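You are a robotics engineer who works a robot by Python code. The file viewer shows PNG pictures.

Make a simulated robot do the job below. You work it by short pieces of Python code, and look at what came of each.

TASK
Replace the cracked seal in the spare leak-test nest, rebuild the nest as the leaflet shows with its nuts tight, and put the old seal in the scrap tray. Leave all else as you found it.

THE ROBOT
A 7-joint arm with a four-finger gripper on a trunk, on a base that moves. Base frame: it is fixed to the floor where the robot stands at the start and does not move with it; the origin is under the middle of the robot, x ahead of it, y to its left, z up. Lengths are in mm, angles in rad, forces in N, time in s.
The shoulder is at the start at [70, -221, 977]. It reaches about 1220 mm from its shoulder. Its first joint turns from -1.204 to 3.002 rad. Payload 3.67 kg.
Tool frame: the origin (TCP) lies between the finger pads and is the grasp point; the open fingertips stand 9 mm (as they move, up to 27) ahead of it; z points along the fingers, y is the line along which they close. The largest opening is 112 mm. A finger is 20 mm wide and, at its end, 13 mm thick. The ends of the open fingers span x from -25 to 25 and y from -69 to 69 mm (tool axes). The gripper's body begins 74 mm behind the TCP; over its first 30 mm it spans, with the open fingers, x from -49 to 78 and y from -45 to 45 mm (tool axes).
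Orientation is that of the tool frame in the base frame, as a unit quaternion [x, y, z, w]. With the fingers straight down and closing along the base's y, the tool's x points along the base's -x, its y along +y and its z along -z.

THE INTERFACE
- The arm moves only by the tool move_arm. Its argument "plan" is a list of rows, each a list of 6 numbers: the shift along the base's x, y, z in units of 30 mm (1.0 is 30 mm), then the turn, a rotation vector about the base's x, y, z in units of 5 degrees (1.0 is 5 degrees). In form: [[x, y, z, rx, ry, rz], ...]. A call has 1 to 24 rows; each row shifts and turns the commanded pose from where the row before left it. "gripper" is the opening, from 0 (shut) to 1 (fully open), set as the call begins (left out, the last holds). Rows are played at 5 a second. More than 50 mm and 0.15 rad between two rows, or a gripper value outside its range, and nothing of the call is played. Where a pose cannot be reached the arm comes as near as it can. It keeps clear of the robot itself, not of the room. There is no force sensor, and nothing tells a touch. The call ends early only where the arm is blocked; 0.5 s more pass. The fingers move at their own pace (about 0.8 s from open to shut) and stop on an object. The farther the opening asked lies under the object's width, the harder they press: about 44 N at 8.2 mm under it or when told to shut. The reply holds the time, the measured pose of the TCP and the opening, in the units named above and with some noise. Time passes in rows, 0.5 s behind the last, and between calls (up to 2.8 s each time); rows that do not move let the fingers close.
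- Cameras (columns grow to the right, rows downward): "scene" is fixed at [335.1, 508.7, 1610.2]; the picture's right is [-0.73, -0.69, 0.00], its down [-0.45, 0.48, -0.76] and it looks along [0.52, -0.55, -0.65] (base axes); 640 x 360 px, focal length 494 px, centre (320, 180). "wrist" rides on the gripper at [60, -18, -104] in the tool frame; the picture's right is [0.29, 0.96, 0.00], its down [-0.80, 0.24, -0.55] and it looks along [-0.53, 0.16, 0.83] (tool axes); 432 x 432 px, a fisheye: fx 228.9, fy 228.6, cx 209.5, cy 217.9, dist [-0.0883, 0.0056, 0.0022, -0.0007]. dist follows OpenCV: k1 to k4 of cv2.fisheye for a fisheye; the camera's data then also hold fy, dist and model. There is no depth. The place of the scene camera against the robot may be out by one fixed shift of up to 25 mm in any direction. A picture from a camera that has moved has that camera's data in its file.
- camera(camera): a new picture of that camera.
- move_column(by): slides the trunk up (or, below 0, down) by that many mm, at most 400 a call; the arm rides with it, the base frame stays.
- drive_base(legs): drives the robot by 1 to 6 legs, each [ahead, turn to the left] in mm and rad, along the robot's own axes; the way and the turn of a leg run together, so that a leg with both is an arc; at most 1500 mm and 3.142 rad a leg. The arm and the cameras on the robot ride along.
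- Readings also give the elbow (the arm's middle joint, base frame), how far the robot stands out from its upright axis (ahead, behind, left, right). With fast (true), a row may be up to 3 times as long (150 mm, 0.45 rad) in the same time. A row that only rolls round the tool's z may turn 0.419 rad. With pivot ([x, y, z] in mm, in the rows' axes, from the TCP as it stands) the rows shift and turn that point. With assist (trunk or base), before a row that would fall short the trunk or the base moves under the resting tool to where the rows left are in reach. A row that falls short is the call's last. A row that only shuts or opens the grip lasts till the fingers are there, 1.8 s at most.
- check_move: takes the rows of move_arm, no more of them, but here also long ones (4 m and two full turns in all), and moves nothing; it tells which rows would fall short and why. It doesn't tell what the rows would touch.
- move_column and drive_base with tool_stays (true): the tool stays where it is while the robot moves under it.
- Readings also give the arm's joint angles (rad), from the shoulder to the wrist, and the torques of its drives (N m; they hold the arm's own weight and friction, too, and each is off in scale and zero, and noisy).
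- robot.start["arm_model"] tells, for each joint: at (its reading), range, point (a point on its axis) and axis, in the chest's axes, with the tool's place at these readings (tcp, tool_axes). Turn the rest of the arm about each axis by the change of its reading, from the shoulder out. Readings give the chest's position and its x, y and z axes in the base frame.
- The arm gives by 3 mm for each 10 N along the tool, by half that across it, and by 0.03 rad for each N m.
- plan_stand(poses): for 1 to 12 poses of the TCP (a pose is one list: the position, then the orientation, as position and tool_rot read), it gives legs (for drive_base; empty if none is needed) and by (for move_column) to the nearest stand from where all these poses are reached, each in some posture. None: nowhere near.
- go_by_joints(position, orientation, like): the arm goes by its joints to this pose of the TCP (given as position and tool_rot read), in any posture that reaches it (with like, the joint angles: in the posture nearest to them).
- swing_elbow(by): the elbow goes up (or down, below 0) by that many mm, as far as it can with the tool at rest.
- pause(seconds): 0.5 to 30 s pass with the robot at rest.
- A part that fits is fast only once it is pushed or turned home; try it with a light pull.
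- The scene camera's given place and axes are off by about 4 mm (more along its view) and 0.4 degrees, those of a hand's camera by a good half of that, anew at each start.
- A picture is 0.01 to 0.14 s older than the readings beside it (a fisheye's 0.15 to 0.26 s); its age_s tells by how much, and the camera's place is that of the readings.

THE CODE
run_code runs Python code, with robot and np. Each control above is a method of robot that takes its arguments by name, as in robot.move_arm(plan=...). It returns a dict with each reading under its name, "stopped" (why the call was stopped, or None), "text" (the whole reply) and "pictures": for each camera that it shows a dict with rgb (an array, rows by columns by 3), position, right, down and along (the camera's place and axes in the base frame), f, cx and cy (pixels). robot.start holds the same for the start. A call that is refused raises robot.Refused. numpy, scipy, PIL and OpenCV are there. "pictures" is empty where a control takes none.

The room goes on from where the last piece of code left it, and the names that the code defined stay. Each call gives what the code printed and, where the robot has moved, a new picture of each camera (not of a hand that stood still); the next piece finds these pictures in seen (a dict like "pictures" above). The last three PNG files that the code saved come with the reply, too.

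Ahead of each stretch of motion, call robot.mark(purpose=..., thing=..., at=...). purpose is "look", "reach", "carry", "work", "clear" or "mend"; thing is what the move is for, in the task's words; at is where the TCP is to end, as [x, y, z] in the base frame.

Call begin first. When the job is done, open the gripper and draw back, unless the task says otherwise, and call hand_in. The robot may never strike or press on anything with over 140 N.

Request:
begin()

```text
The code runs in /workdir/runs/start0.
time_s: 0.0
position: [545.5, -691.7, 1072.6]
tool_rot: [0.0, 1.0, 0.0, 0.0]
grip_width: 112.0
joint angles: [2.939, 0.305, -0.681, 1.63, -0.112, -1.164, -0.686]
joint torques: [22.94, -22.4, 3.12, -15.11, 0.09, 0.01, 0.01]
elbow: [197.8, -398.5, 1451.6]
trunk travel left (down, up): [-425.0, 415.0]
robot x, y, heading: [-4.1, -1.4, -0.002]
stands out: [611.0, 280.0, 300.0, 770.0]
chest position: [-0.5, -1.0, 978.0]
chest axes: [[1.0, 0.0, -0.0001], [0.0, 1.0, 0.0006], [0.0001, -0.0006, 1.0]]
at 0 s; pictures: scene, wrist
```

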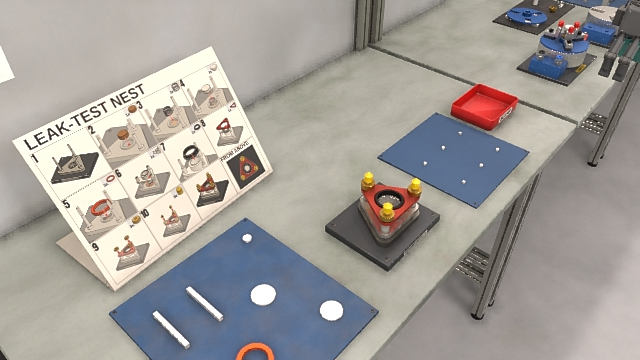

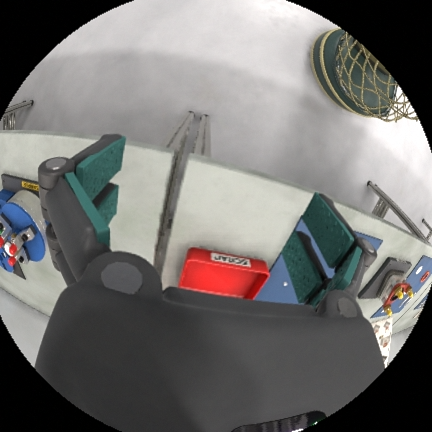

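```python
from PIL import Image
import cv2
s=robot.start
print(s.keys())
print(s['arm_model'])
for k,p in s['pictures'].items():
    print(k,{a:b for a,b in p.items() if a!='rgb'})
im=s['pictures']['scene']['rgb']
def crop(im,x0,y0,x1,y1,sc,name):
    c=cv2.resize(im[y0:y1,x0:x1],None,fx=sc,fy=sc,interpolation=cv2.INTER_CUBIC)
    Image.fromarray(c).save(name)
crop(im,0,30,290,300,4,'a.png')
crop(im,310,140,460,290,7,'b.png')
crop(im,90,200,400,360,4,'c.png')
```

```text
dict_keys(['stopped', 'text', 'time_s', 'position', 'tool_rot', 'grip_width', 'joint angles', 'joint torques', 'elbow', 'trunk travel left (down, up)', 'robot x, y, heading', 'stands out', 'chest position', 'chest axes', 'pictures', 'arm_model'])
{'at': [2.93966, 0.30473, -0.68103, 1.62926, -0.11135, -1.16466, -0.68574], 'range': [[-1.15192, 2.96706], [-0.40143, 2.56563], [-2.56563, 2.56563], [0.03491, 2.51327], [-2.86234, 2.86234], [-2.00713, 2.00713], [-3.00197, 3.00197]], 'point': [[69.9, -135.6, 0.2], [69.9, -220.9, 0.2], [99.7, -267.7, 146.0], [195.8, -398.7, 473.8], [313.5, -500.3, 446.6], [545.5, -690.4, 317.8], [545.5, -690.4, 262.8]], 'axis': [[0.0, -1.0, 0.0006], [0.9797, -0.0001, -0.2005], [0.1913, -0.2996, 0.9347], [0.6635, 0.7412, 0.1018], [0.7109, -0.5822, -0.3946], [-0.6335, -0.7737, 0.0003], [0.0002, -0.0005, -1.0]], 'slides': [False, False, False, False, False, False, False], 'tcp': [545.6, -690.5, 96.3], 'tool_axes': [[-1.0, 0.0003, -0.0002], [0.0003, 1.0, -0.0005], [0.0002, -0.0005, -1.0]]}
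scene {'position': array([ 335.1,  508.7, 1610.2]), 'right': array([-0.7281, -0.6855,  0.    ]), 'down': array([-0.4486,  0.4765, -0.7561]), 'along': array([ 0.5183, -0.5505, -0.6545]), 'f': 494.5, 'cx': 320.0, 'cy': 180.0, 'age_s': 0.068}
wrist {'position': array([ 486.2, -709.9, 1175.2]), 'right': array([-0.2861,  0.9582, -0.001 ]), 'down': array([0.7972, 0.2387, 0.5545]), 'along': array([ 0.5315,  0.1578, -0.8322]), 'f': 228.9, 'cx': 209.5, 'cy': 217.9, 'fy': 228.6, 'dist': array([-0.0883,  0.0056,  0.0022, -0.0007]), 'model': 'fisheye', 'age_s': 0.202}
at 0 s; pictures: a.png, b.png, c.png
```

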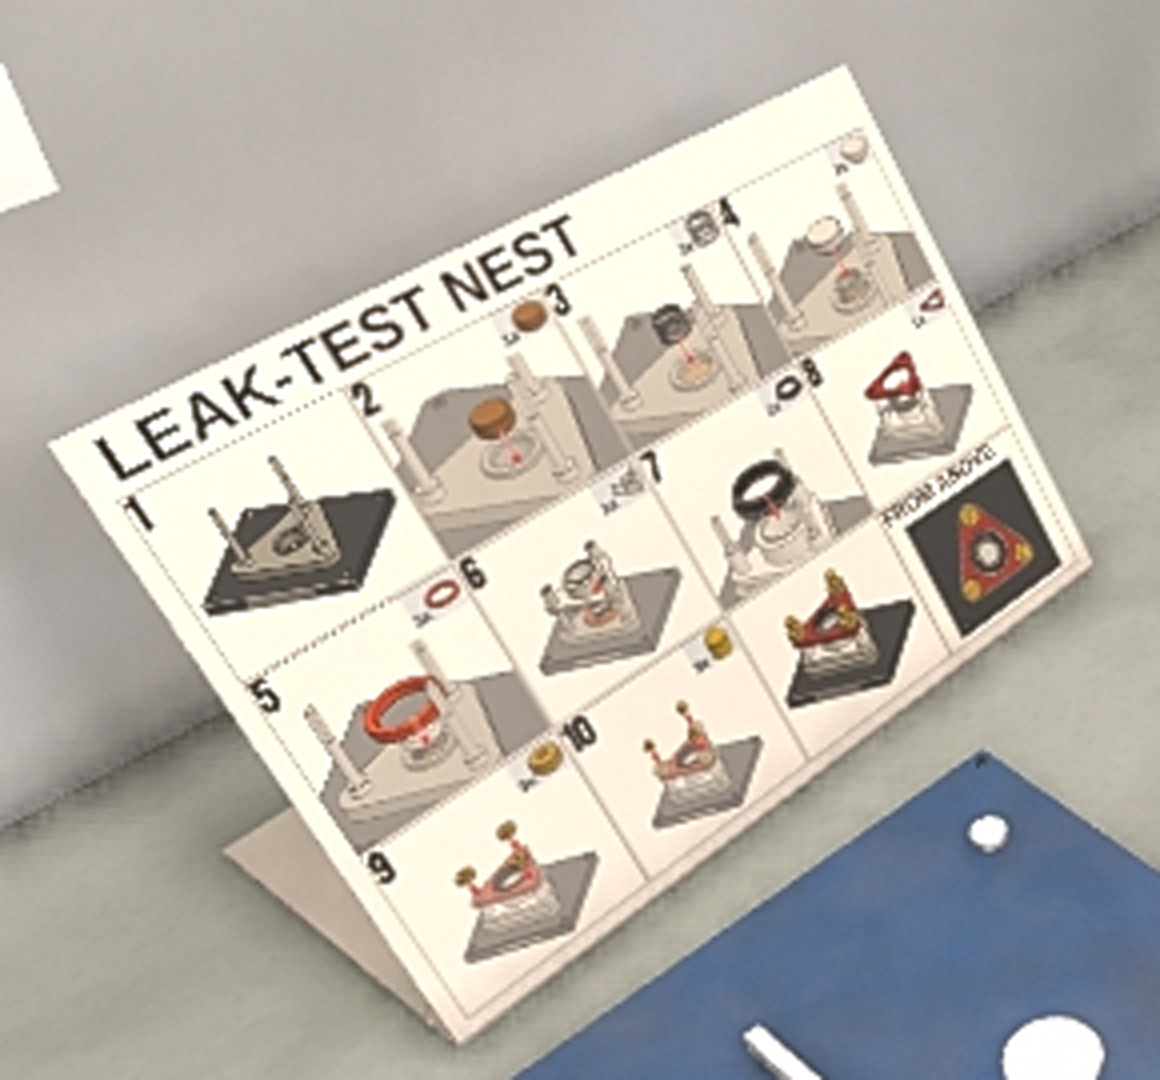

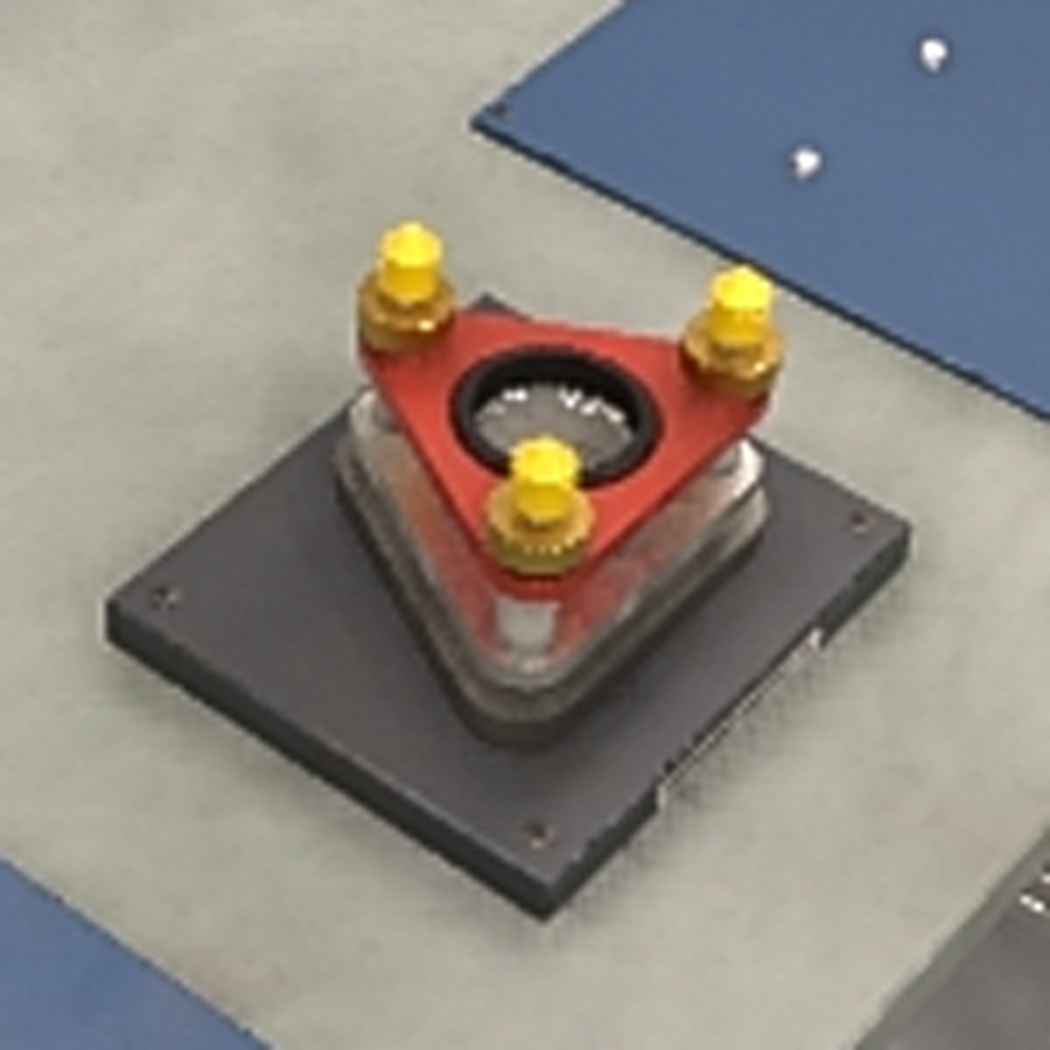

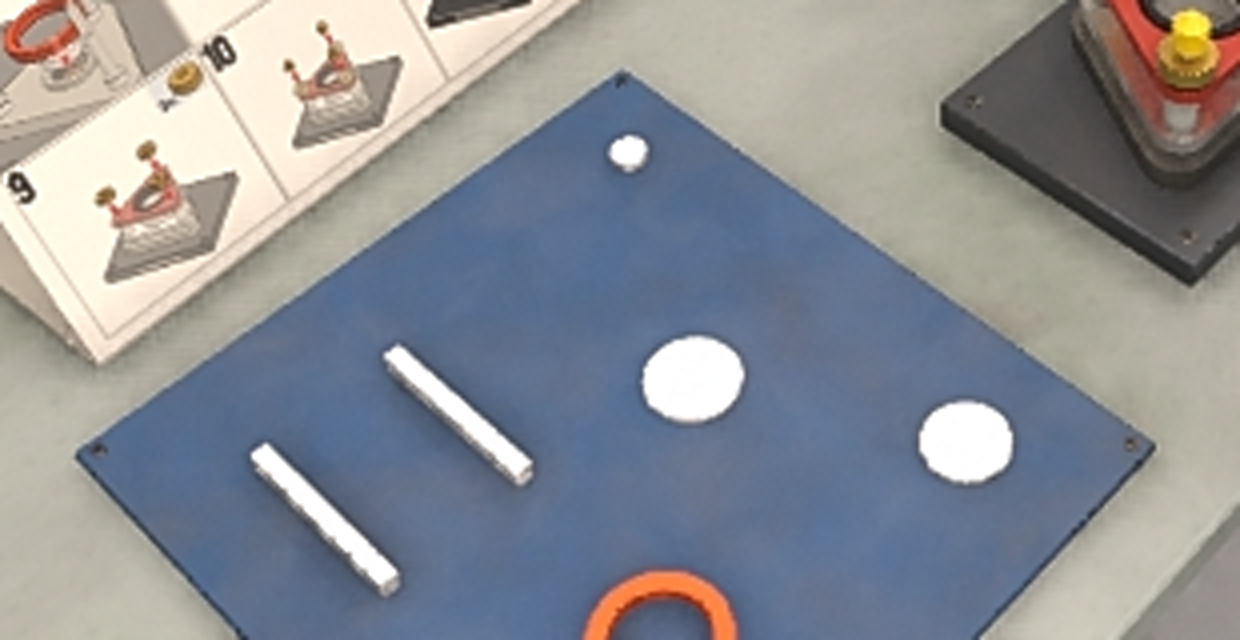

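```python
from scipy.spatial.transform import Rotation as Rot
def grab(cam,n=8):
    ps=[robot.camera(camera=cam)['pictures'][cam] for _ in range(n)]
    p=dict(ps[-1]); p['rgb']=np.mean([q['rgb'].astype(float) for q in ps],0).round().astype(np.uint8)
    for k in ['position','right','down','along']:
        p[k]=np.mean([q[k] for q in ps],0)
    return p
def ray(p,u,v):
    if p.get('model')=='fisheye':
        x=(u-p['cx'])/p['f']; y=(v-p['cy'])/p['fy']; td=np.hypot(x,y); k=p['dist']; t=td
        for _ in range(20):
            t=td/(1+k[0]*t**2+k[1]*t**4+k[2]*t**6+k[3]*t**8)
        s=np.sin(t)/max(td,1e-9); d=np.array([x*s,y*s,np.cos(t)])
    else:
        d=np.array([(u-p['cx'])/p['f'],(v-p['cy'])/p['f'],1.])
    w=d[0]*np.array(p['right'])+d[1]*np.array(p['down'])+d[2]*np.array(p['along'])
    return w/np.linalg.norm(w)
def proj(p,X):
    X=np.atleast_2d(np.array(X,float))-p['position']
    x=X@p['right'];y=X@p['down'];z=X@p['along']
    if p.get('model')=='fisheye':
        r=np.hypot(x,y);t=np.arctan2(r,z);k=p['dist']
        td=t*(1+k[0]*t**2+k[1]*t**4+k[2]*t**6+k[3]*t**8)
        return np.c_[p['cx']+p['f']*td*x/np.maximum(r,1e-9),p['cy']+p['fy']*td*y/np.maximum(r,1e-9)]
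    return np.c_[p['cx']+p['f']*x/z,p['cy']+p['f']*y/z]
def onz(p,u,v,z):
    d=ray(p,u,v); return p['position']+d*(z-p['position'][2])/d[2]
def tri(obs):
    A=np.zeros((3,3));b=np.zeros(3)
    for p,u,v in obs:
        d=ray(p,u,v);M=np.eye(3)-np.outer(d,d);A+=M;b+=M@p['position']
    X=np.linalg.solve(A,b)
    return X,[np.round(proj(p,X)[0]-[u,v],1) for p,u,v in obs]
def crop(im,x0,y0,x1,y1,sc,name,grid=10,gamma=1.0):
    if isinstance(im,dict): im=im['rgb']
    c=cv2.resize(im[y0:y1,x0:x1],None,fx=sc,fy=sc,interpolation=cv2.INTER_CUBIC)
    if gamma!=1: c=(255*(c/255.)**gamma).astype(np.uint8)
    c=np.ascontiguousarray(c)
    if grid:
        for x in range((x0//grid+1)*grid,x1,grid):
            X=int((x-x0+.5)*sc); cv2.line(c,(X,0),(X,8),(0,255,255),1); cv2.putText(c,str(x),(X-12,20),0,.4,(0,255,255),1)
        for y in range((y0//grid+1)*grid,y1,grid):
            Y=int((y-y0+.5)*sc); cv2.line(c,(0,Y),(8,Y),(0,255,255),1); cv2.putText(c,str(y),(10,Y+4),0,.4,(0,255,255),1)
    Image.fromarray(c).save(name)
S0=grab('scene',12); W0=grab('wrist',8)
print(robot.camera(camera='scene')['text'])
crop(S0,370,70,540,220,6,'a.png')
crop(W0,160,220,432,350,4,'b.png')
crop(S0,90,60,280,230,6,'c.png',grid=0,gamma=1.6)
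```

```text
taken
at 0 s; pictures: a.png, b.png, c.png
```

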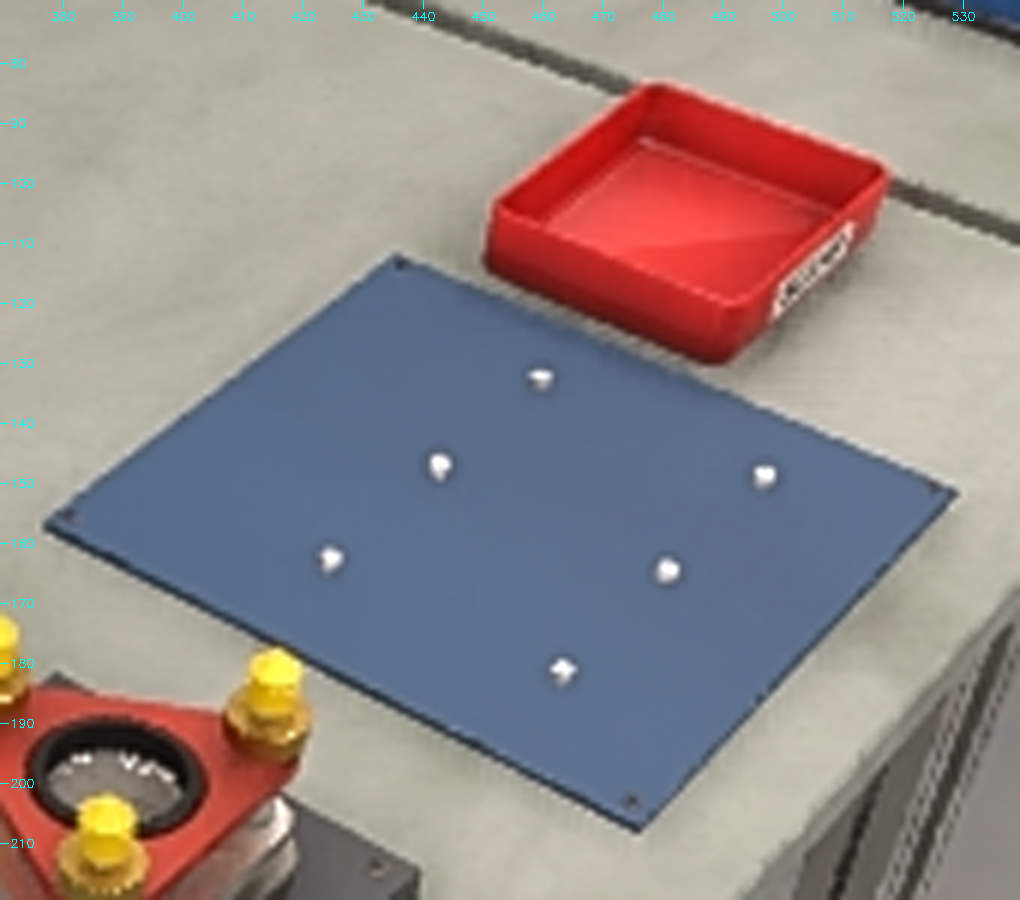

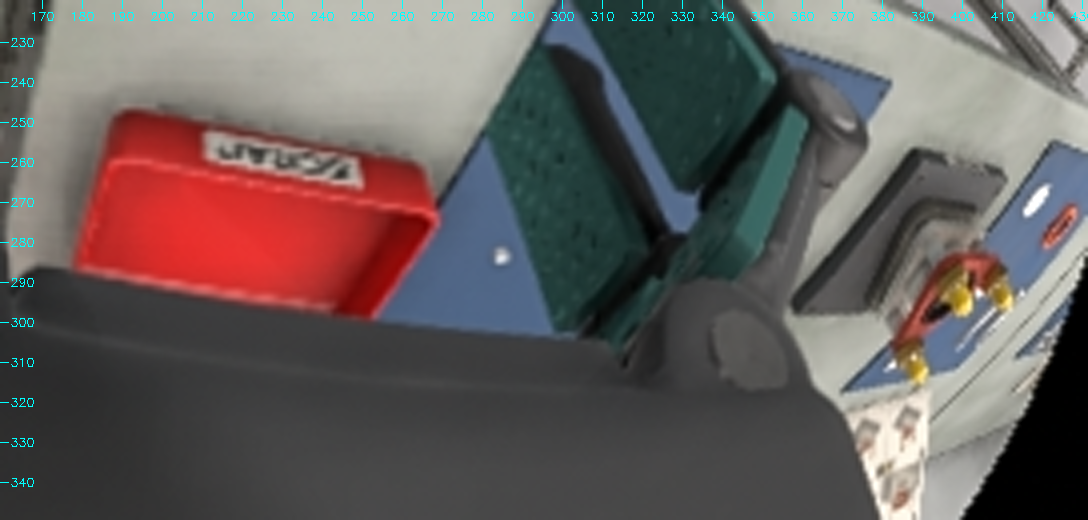

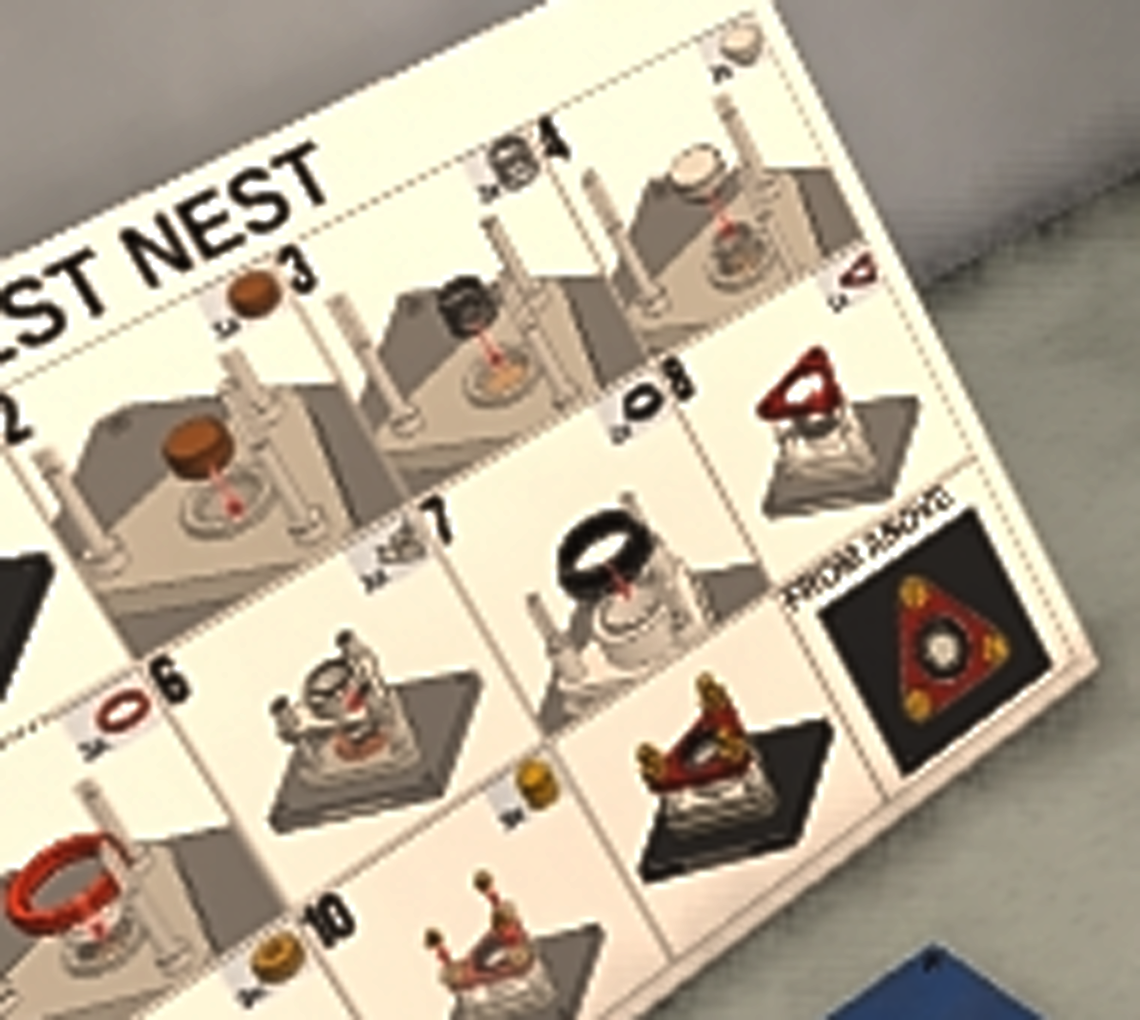

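```python
np.set_printoptions(precision=2,suppress=True,linewidth=160)
print('matcorner',tri([(S0,475.7,207.7),(W0,382,240)]))
print('pin',tri([(S0,497,148.6),(W0,284.7,283.4)]))
print('trayc',tri([(S0,490.5,121),(W0,268,273)]))
print('trayc2',tri([(S0,517,98),(W0,187,260.5)]))
print('cap1',tri([(S0,415.7,181),(W0,399.5,295)]))
print('cap2',tri([(S0,387.5,205),(W0,410.5,294)]))
print('cap3',tri([(S0,368.5,175),(W0,389,312.5)]))
print('base',tri([(S0,440,215.5),(W0,389,257.5)]))
print('base',tri([(S0,387.5,266),(W0,410.5,263)]))
```

```text
matcorner (array([ 613.47, -262.85,  884.64]), [array([-1.2, -1.1]), array([ 0.5, -1.4])])
pin (array([ 707.84, -489.33,  906.89]), [array([ -7.3, -14.2]), array([  8.3, -20.2])])
trayc (array([ 731.3 , -531.11,  915.63]), [array([-0.2, -0.4]), array([ 0.2, -0.7])])
trayc2 (array([ 732.67, -672.12,  919.92]), [array([-0.4, -0.8]), array([ 0.6, -1.5])])
cap1 (array([ 694.43, -141.48,  985.42]), [array([-0.2, -0.3]), array([ 0.1, -0.2])])
cap2 (array([692.45, -50.06, 986.09]), [array([-0.1, -0.1]), array([ 0. , -0.1])])
cap3 (array([770.51, -91.63, 986.55]), [array([-0., -0.]), array([ 0., -0.])])
base (array([ 650.55, -184.1 ,  891.67]), [array([-0.5, -0.6]), array([ 0.2, -0.6])])
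base (array([649.12,  -6.13, 889.84]), [array([-0.5, -0.6]), array([ 0.2, -0.4])])
at 0 s; pictures: none, as the robot has not moved
```

```python
for n,(u,v,z) in dict(p1=(460,132,888),p2=(443,147,888),p3=(425,162.5,888),p4=(497,148.6,888),p5=(481,164.3,888),p6=(463.5,181,888),
  peg=(247,238,888),d1=(263.3,294.7,886),d2=(331.4,310.3,886),r1a=(188,288,890),r1b=(221,317,890),r2a=(155,313,890),r2b=(187,345,890),seal=(255,358,886),
  m1=(245.5,217.5,880),m2=(379,311.5,880),m3=(109,313.5,880),lf1=(115,291,877),lf2=(273,172,877),
  n1=(436,112,880),n2=(529.5,151.5,880),n3=(476,208,880),n4=(377,157,880),b1=(325,226,890),b2=(387.5,266,890),b3=(440,215.5,890),b4=(379,182,890),
  t1=(451.5,104.5,912),t2=(478,83.5,912),t3=(517.5,98,912),t4=(490.5,121,912)).items():
    print(n,onz(S0,u,v,z))
crop(W0,20,110,400,340,3,'a.png',grid=20,gamma=.7)
crop(S0,0,100,250,300,5,'b.png',grid=0,gamma=1.6)
```

```text
p1 [ 777.18 -474.14  888.  ]
p2 [ 774.05 -391.37  888.  ]
p3 [ 771.79 -311.49  888.  ]
p4 [ 675.87 -475.04  888.  ]
p5 [ 673.57 -394.85  888.  ]
p6 [ 672.08 -315.26  888.  ]
peg [892.09 126.39 888.  ]
d1 [769.45 193.34 886.  ]
d2 [660.25 134.83 886.  ]
r1a [875.21 277.21 890.  ]
r1b [785.06 274.25 890.  ]
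r2a [872.9  346.16 890.  ]
r2b [783.4  344.19 890.  ]
seal [688.76 282.94 886.  ]
m1 [944.4   87.01 880.  ]
m2 [601.5   77.21 880.  ]
m3 [937.09 398.69 880.  ]
lf1 [975.09 366.94 877.  ]
lf2 [1014.07  -54.16  877.  ]
n1 [ 877.84 -521.66  880.  ]
n2 [ 616.8  -529.23  880.  ]
n3 [ 610.72 -265.96  880.  ]
n4 [ 871.83 -259.64  880.  ]
b1 [801.31  -1.12 890.  ]
b2 [647.46  -5.52 890.  ]
b3 [ 649.49 -184.94  890.  ]
b4 [ 805.64 -181.71  890.  ]
t1 [ 844.34 -534.66  912.  ]
t2 [ 849.1 -679.2  912. ]
t3 [ 733.46 -683.25  912.  ]
t4 [ 732.   -535.23  912.  ]
at 0 s; pictures: a.png, b.png
```

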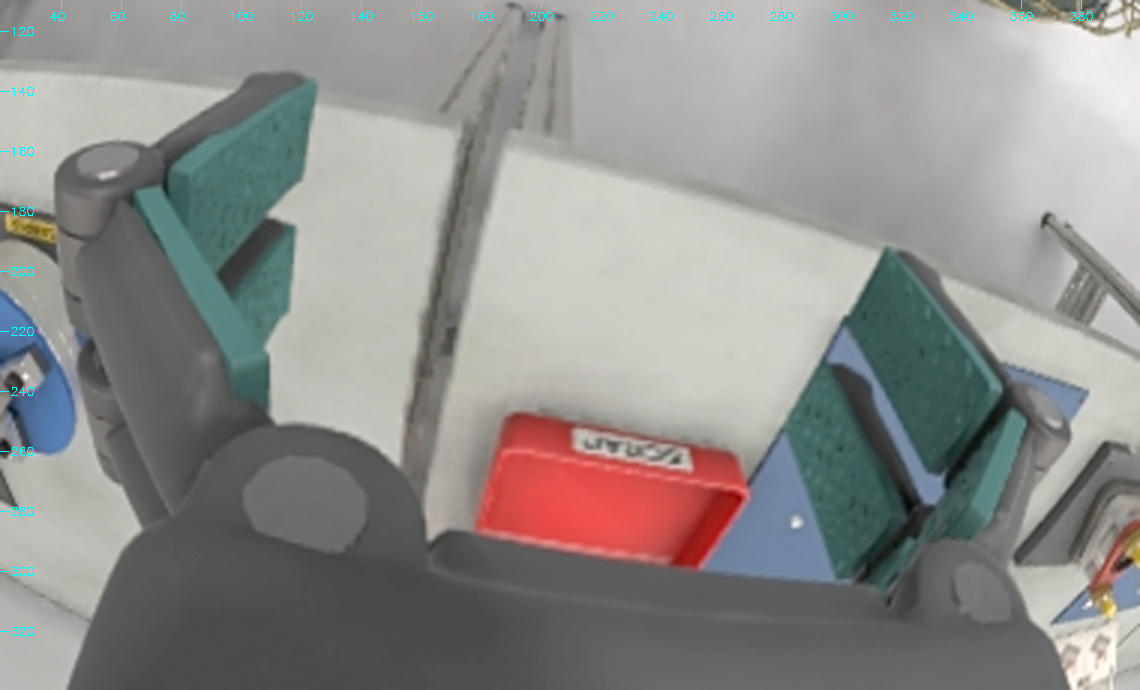

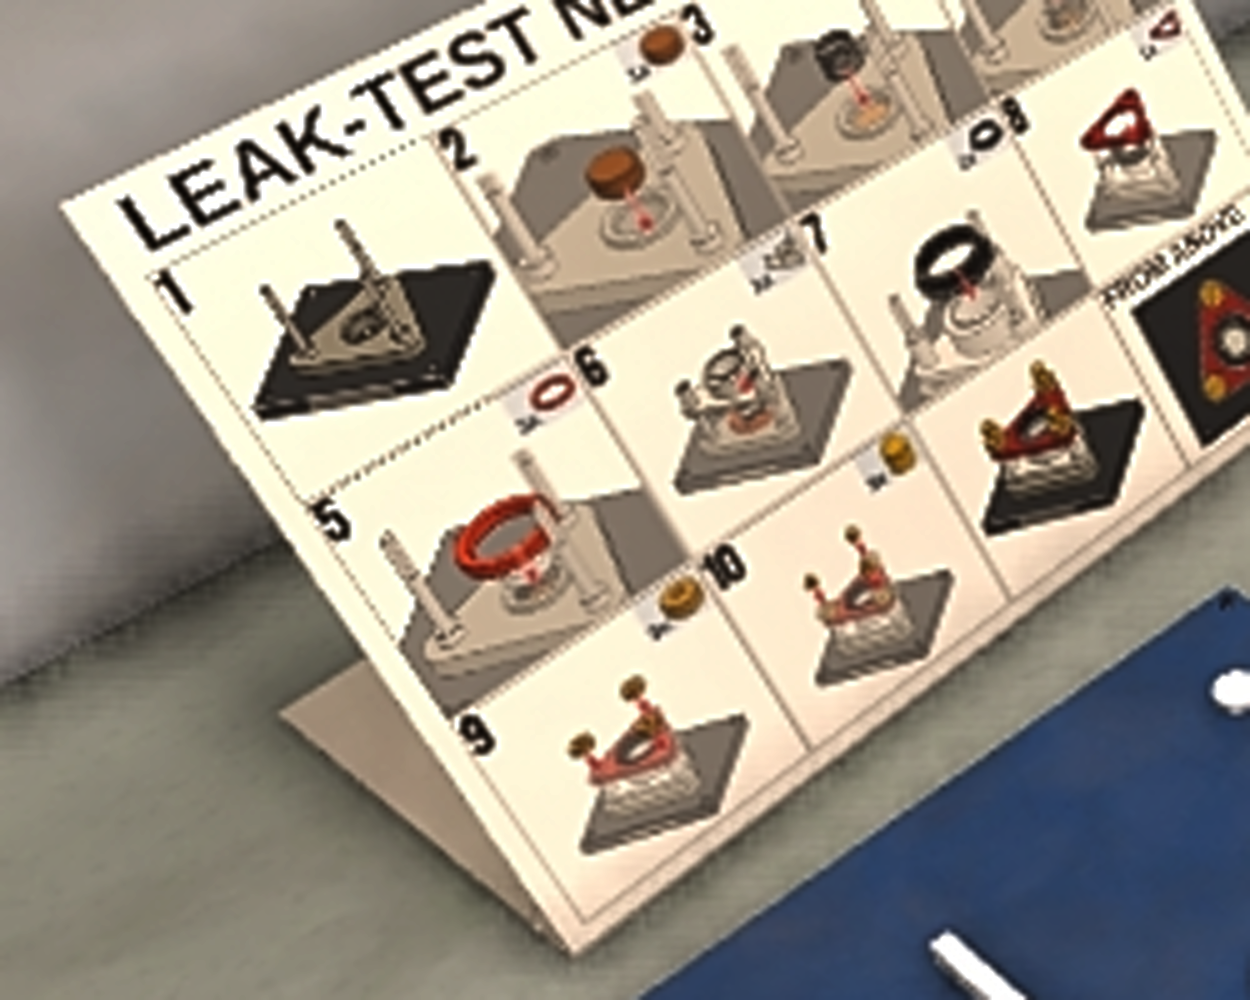

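```python
R0=Rot.from_quat([0,1,0,0])
class St: pass
st=St(); st.p=np.array(s['position'],float); st.R=Rot.from_quat(s['tool_rot']); st.yaw=0.; st.last=s; st.grip=1.0
LOG=[]; PICS={}
def Ry(yaw): return Rot.from_euler('z',yaw,degrees=True)*R0
def meas(r):
    R=Rot.from_quat(r['tool_rot']); e=(R*st.R.inv()).as_rotvec(degrees=True)
    return np.array(r['position'])-st.p,e
def show(r):
    dp,e=meas(r)
    print('t',r['time_s'],'cmd',st.p,'yaw',round(st.yaw,1),'dp',dp,'drot',e,'w',r['grip_width'],'q7',r['joint angles'][6],'tq',r['joint torques'],'STOP '+str(r['stopped']) if r['stopped'] else '')
def mkrows(wps,vmax=45.,wmax=8.,ease=True,blend=0):
    # wps: list of (x,y,z,yaw); smooth timing along the polyline
    P=np.array([list(st.p)+[st.yaw]]+[list(w) for w in wps],float)
    if blend and len(P)>2:
        Q=[P[0]]
        for i in range(1,len(P)-1):
            a=P[i-1]-P[i];b=P[i+1]-P[i];la=np.linalg.norm(a[:3]);lb=np.linalg.norm(b[:3])
            A=P[i]+a*min(.5,blend/max(la,1e-6));B=P[i]+b*min(.5,blend/max(lb,1e-6))
            for t in np.linspace(0,1,7): Q.append((1-t)**2*A+2*t*(1-t)*P[i]+t*t*B)
        P=np.array(Q+[P[-1]])
    d=np.diff(P,axis=0); c=np.maximum(np.linalg.norm(d[:,:3],axis=1)/vmax,np.abs(d[:,3])/wmax)+1e-9
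    C=np.r_[0,np.cumsum(c)]; T=C[-1]
    if ease:
        n=int(np.ceil(T+1.0-1e-6)); n=max(n,2); w=np.ones(n)
        if n>=5: w[0]=.55; w[-1]=.45
        elif n>=2: w[-1]=.6; w[0]=.8
    else:
        n=max(1,int(np.ceil(T-1e-6))); w=np.ones(n)
    u=np.r_[0,np.cumsum(w)]/w.sum()*T
    Z=np.stack([np.interp(u,C,P[:,k]) for k in range(4)],1); D=np.diff(Z,axis=0)
    return [[a[0]/30,a[1]/30,a[2]/30,0,0,a[3]/5] for a in D]
def play(rows,grip=None,quiet=False,**kw):
    r=None
    for i in range(0,len(rows),24):
        ch=[[float(x) for x in a] for a in rows[i:i+24]]
        a=dict(plan=ch,**kw)
        if grip is not None and i==0: a['gripper']=float(min(1,grip/112.)); st.grip=grip
        r=robot.move_arm(**a)
        for w in ch:
            st.p=st.p+30*np.array(w[:3]); st.R=Rot.from_rotvec(5*np.array(w[3:]),degrees=True)*st.R; st.yaw+=5*w[5]
        st.last=r; LOG.append((st.p.copy(),st.yaw,{k:v for k,v in r.items() if k!='pictures'}))
        if not quiet or r['stopped']: show(r)
        if r['stopped']: print(r['text']); raise RuntimeError('stopped')
    return r
def go(wps,grip=None,quiet=False,pre=0,post=0,**kw):
    if np.ndim(wps[0])==0: wps=[wps]
    return play([[0]*6]*pre+mkrows(wps,**kw)+[[0]*6]*post,grip,quiet)
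def snap(name,n=6,scene=False):
    ps=[robot.camera(camera='wrist') for _ in range(n)]
    p=dict(ps[-1]['pictures']['wrist']); p['rgb']=np.mean([q['pictures']['wrist']['rgb'].astype(float) for q in ps],0).round().astype(np.uint8)
    for k in ['position','right','down','along']: p[k]=np.mean([q['pictures']['wrist'][k] for q in ps],0)
    p['tcp']=np.array(st.last['position']); p['rot']=Rot.from_quat(st.last['tool_rot']); p['cmd']=st.p.copy(); p['yaw']=st.yaw; p['w']=st.last['grip_width']
    p['sd']=np.std([q['pictures']['wrist']['position'] for q in ps],0)
    PICS[name]=p
    if scene: PICS['S'+name]=grab('scene',n)
    return p
print(robot.camera(camera='wrist').keys())
print(robot.check_move(plan=[[(694-545)/30,(692-141)/30,0,0,0,0],[0,0,-3,0,0,0],[0,400/30,-2,0,0,0],[5,0,0,0,0,0]])['text'])
robot.mark(purpose='reach',thing='yellow cap',at=[694,-141,1000])
r=go([630,-400,1065,0],grip=60)
p=snap('w1'); print(p['sd'],p['position'])
crop(p,0,0,432,432,2.5,'a.png',grid=20)
```

```text
dict_keys(['stopped', 'text', 'taken', 'pictures'])
every row is in reach
t 2.1 cmd [ 630. -400. 1065.] yaw 0.0 dp [-0.9  0.3 -0.8] drot [-0.34  0.11 -0.11] w 59.6 q7 -0.632 tq [30.55, 0.98, -5.44, -14.0, 0.28, -0.07, 0.0] 
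[0. 0. 0.] [ 570.3 -417.1 1167.4]
at 2 s; pictures: scene, wrist, a.png
```

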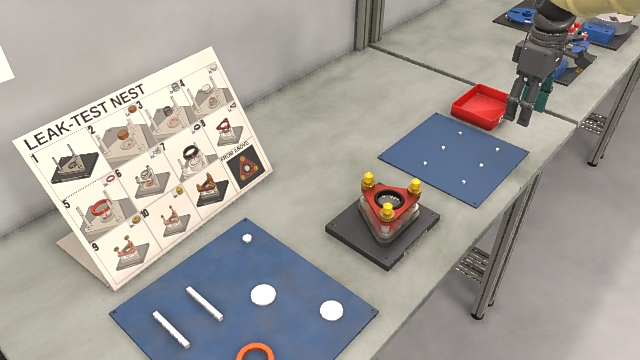

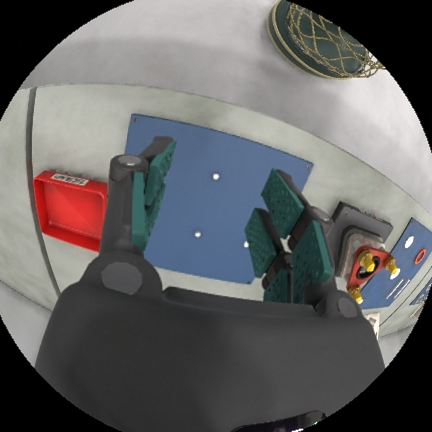

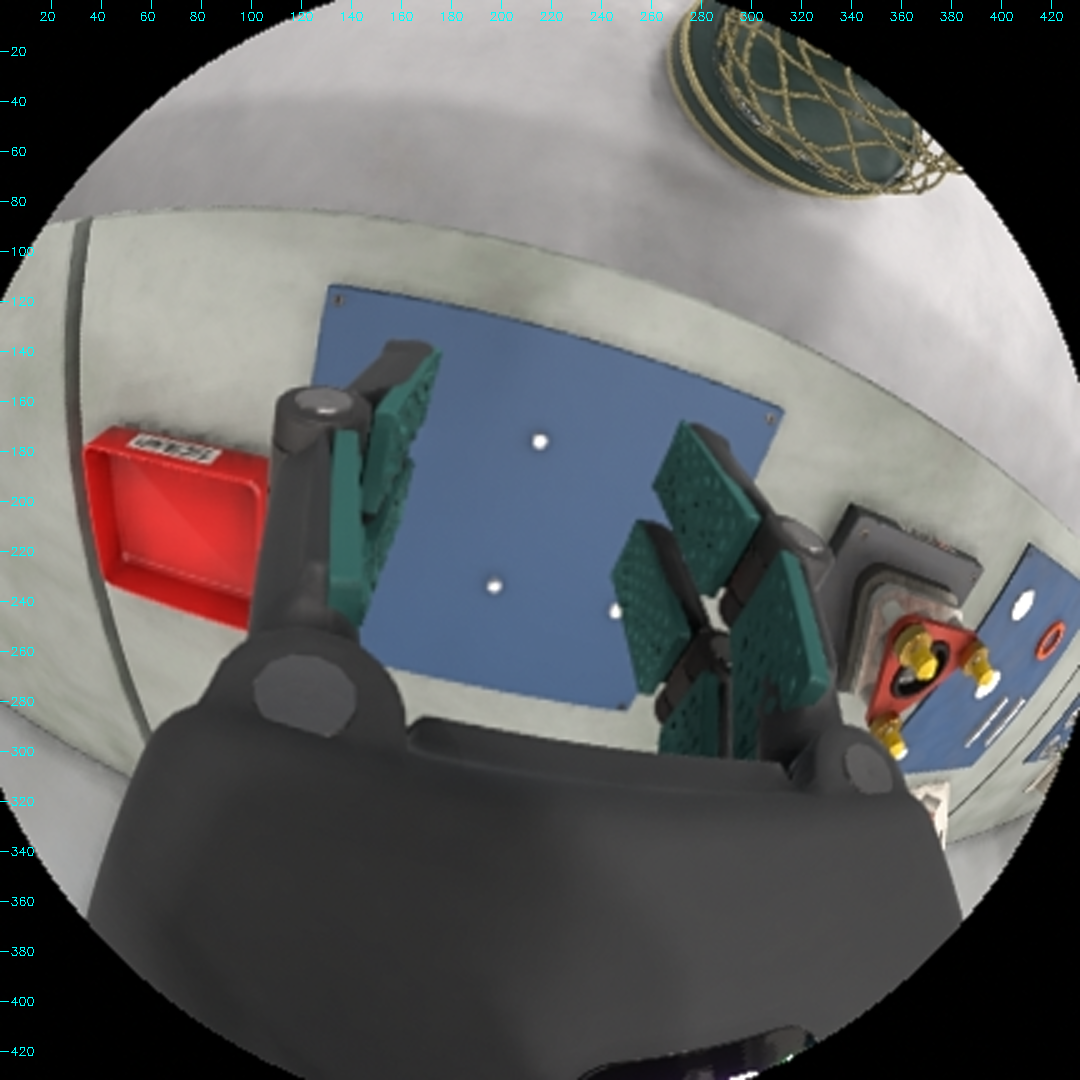

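```python
r=go([675,-150,1045,0],grip=45)
p=snap('w2',scene=True)
crop(p,110,110,350,320,5,'a.png',grid=10)
crop(PICS['Sw2'],330,60,490,280,5,'b.png',grid=10)
```

```text
t 4.0 cmd [ 675. -150. 1045.] yaw 0.0 dp [-0.8  1.2 -0.6] drot [ 0.    0.11 -0.11] w 44.5 q7 -0.079 tq [30.88, 11.11, -3.43, -14.23, 0.24, 0.09, 0.05]
at 4 s; pictures: scene, wrist, a.png, b.png
```

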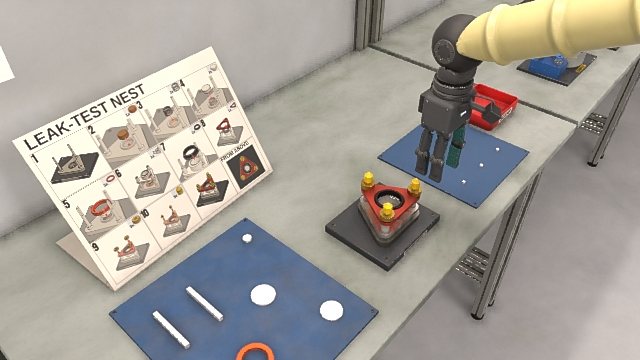

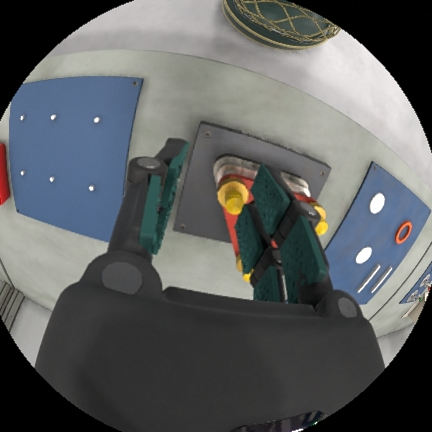

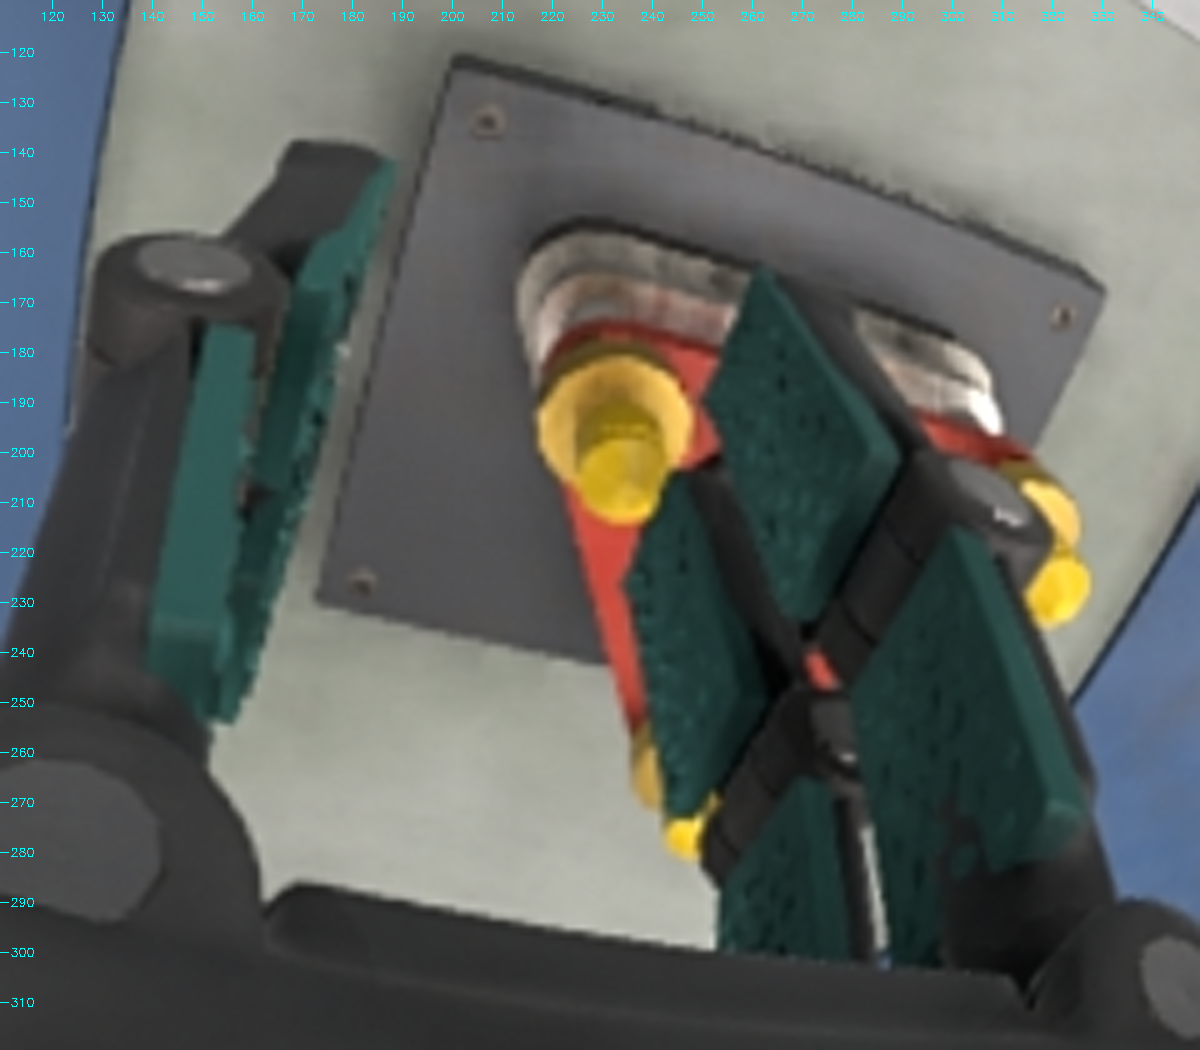

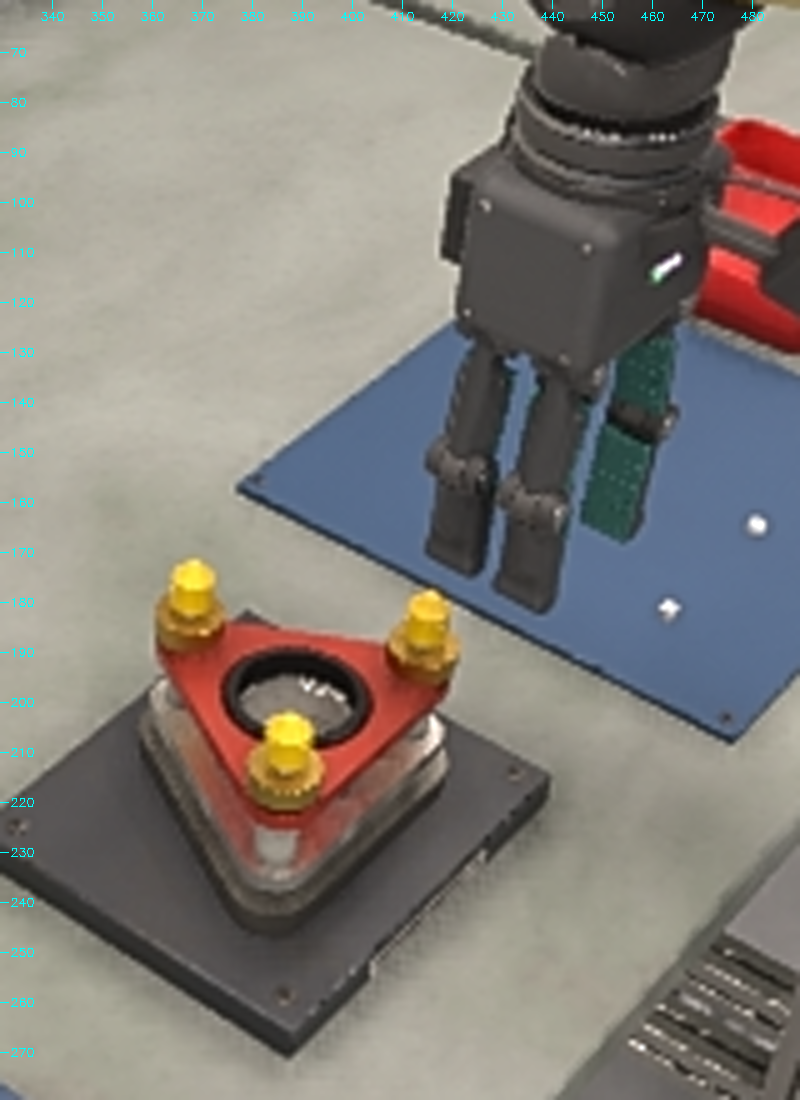

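```python
PICS['w0']=W0; W0.update(tcp=np.array(s['position']),rot=Rot.from_quat(s['tool_rot']),cmd=np.array(s['position']),yaw=0,w=112.)
PICS['S0']=S0
def blob(p,u,v,r=4,kind='bright'):
    im=p['rgb'].astype(float)
    for _ in range(3):
        x0,y0=int(round(u))-r,int(round(v))-r
        c=im[y0:y0+2*r+1,x0:x0+2*r+1]
        g=c[...,0] if kind=='bright' else -c.mean(2)
        if kind=='bright':
            bg=np.median(np.r_[g[0],g[-1],g[:,0],g[:,-1]]); w=np.clip(g-bg-.25*(g.max()-bg),0,None)
        else:
            bg=np.median(g); w=np.clip(g-bg-.3*(g.max()-bg),0,None)
        yy,xx=np.mgrid[y0:y0+2*r+1,x0:x0+2*r+1]
        u,v=(w*xx).sum()/w.sum(),(w*yy).sum()/w.sum()
    return round(u,2),round(v,2)
crop(PICS['w2'],0,60,160,250,6,'a.png')
crop(PICS['w2'],310,150,432,310,7,'b.png')
crop(PICS['w1'],290,150,432,320,7,'c.png')
```

```text
at 4 s; pictures: a.png, b.png, c.png
```

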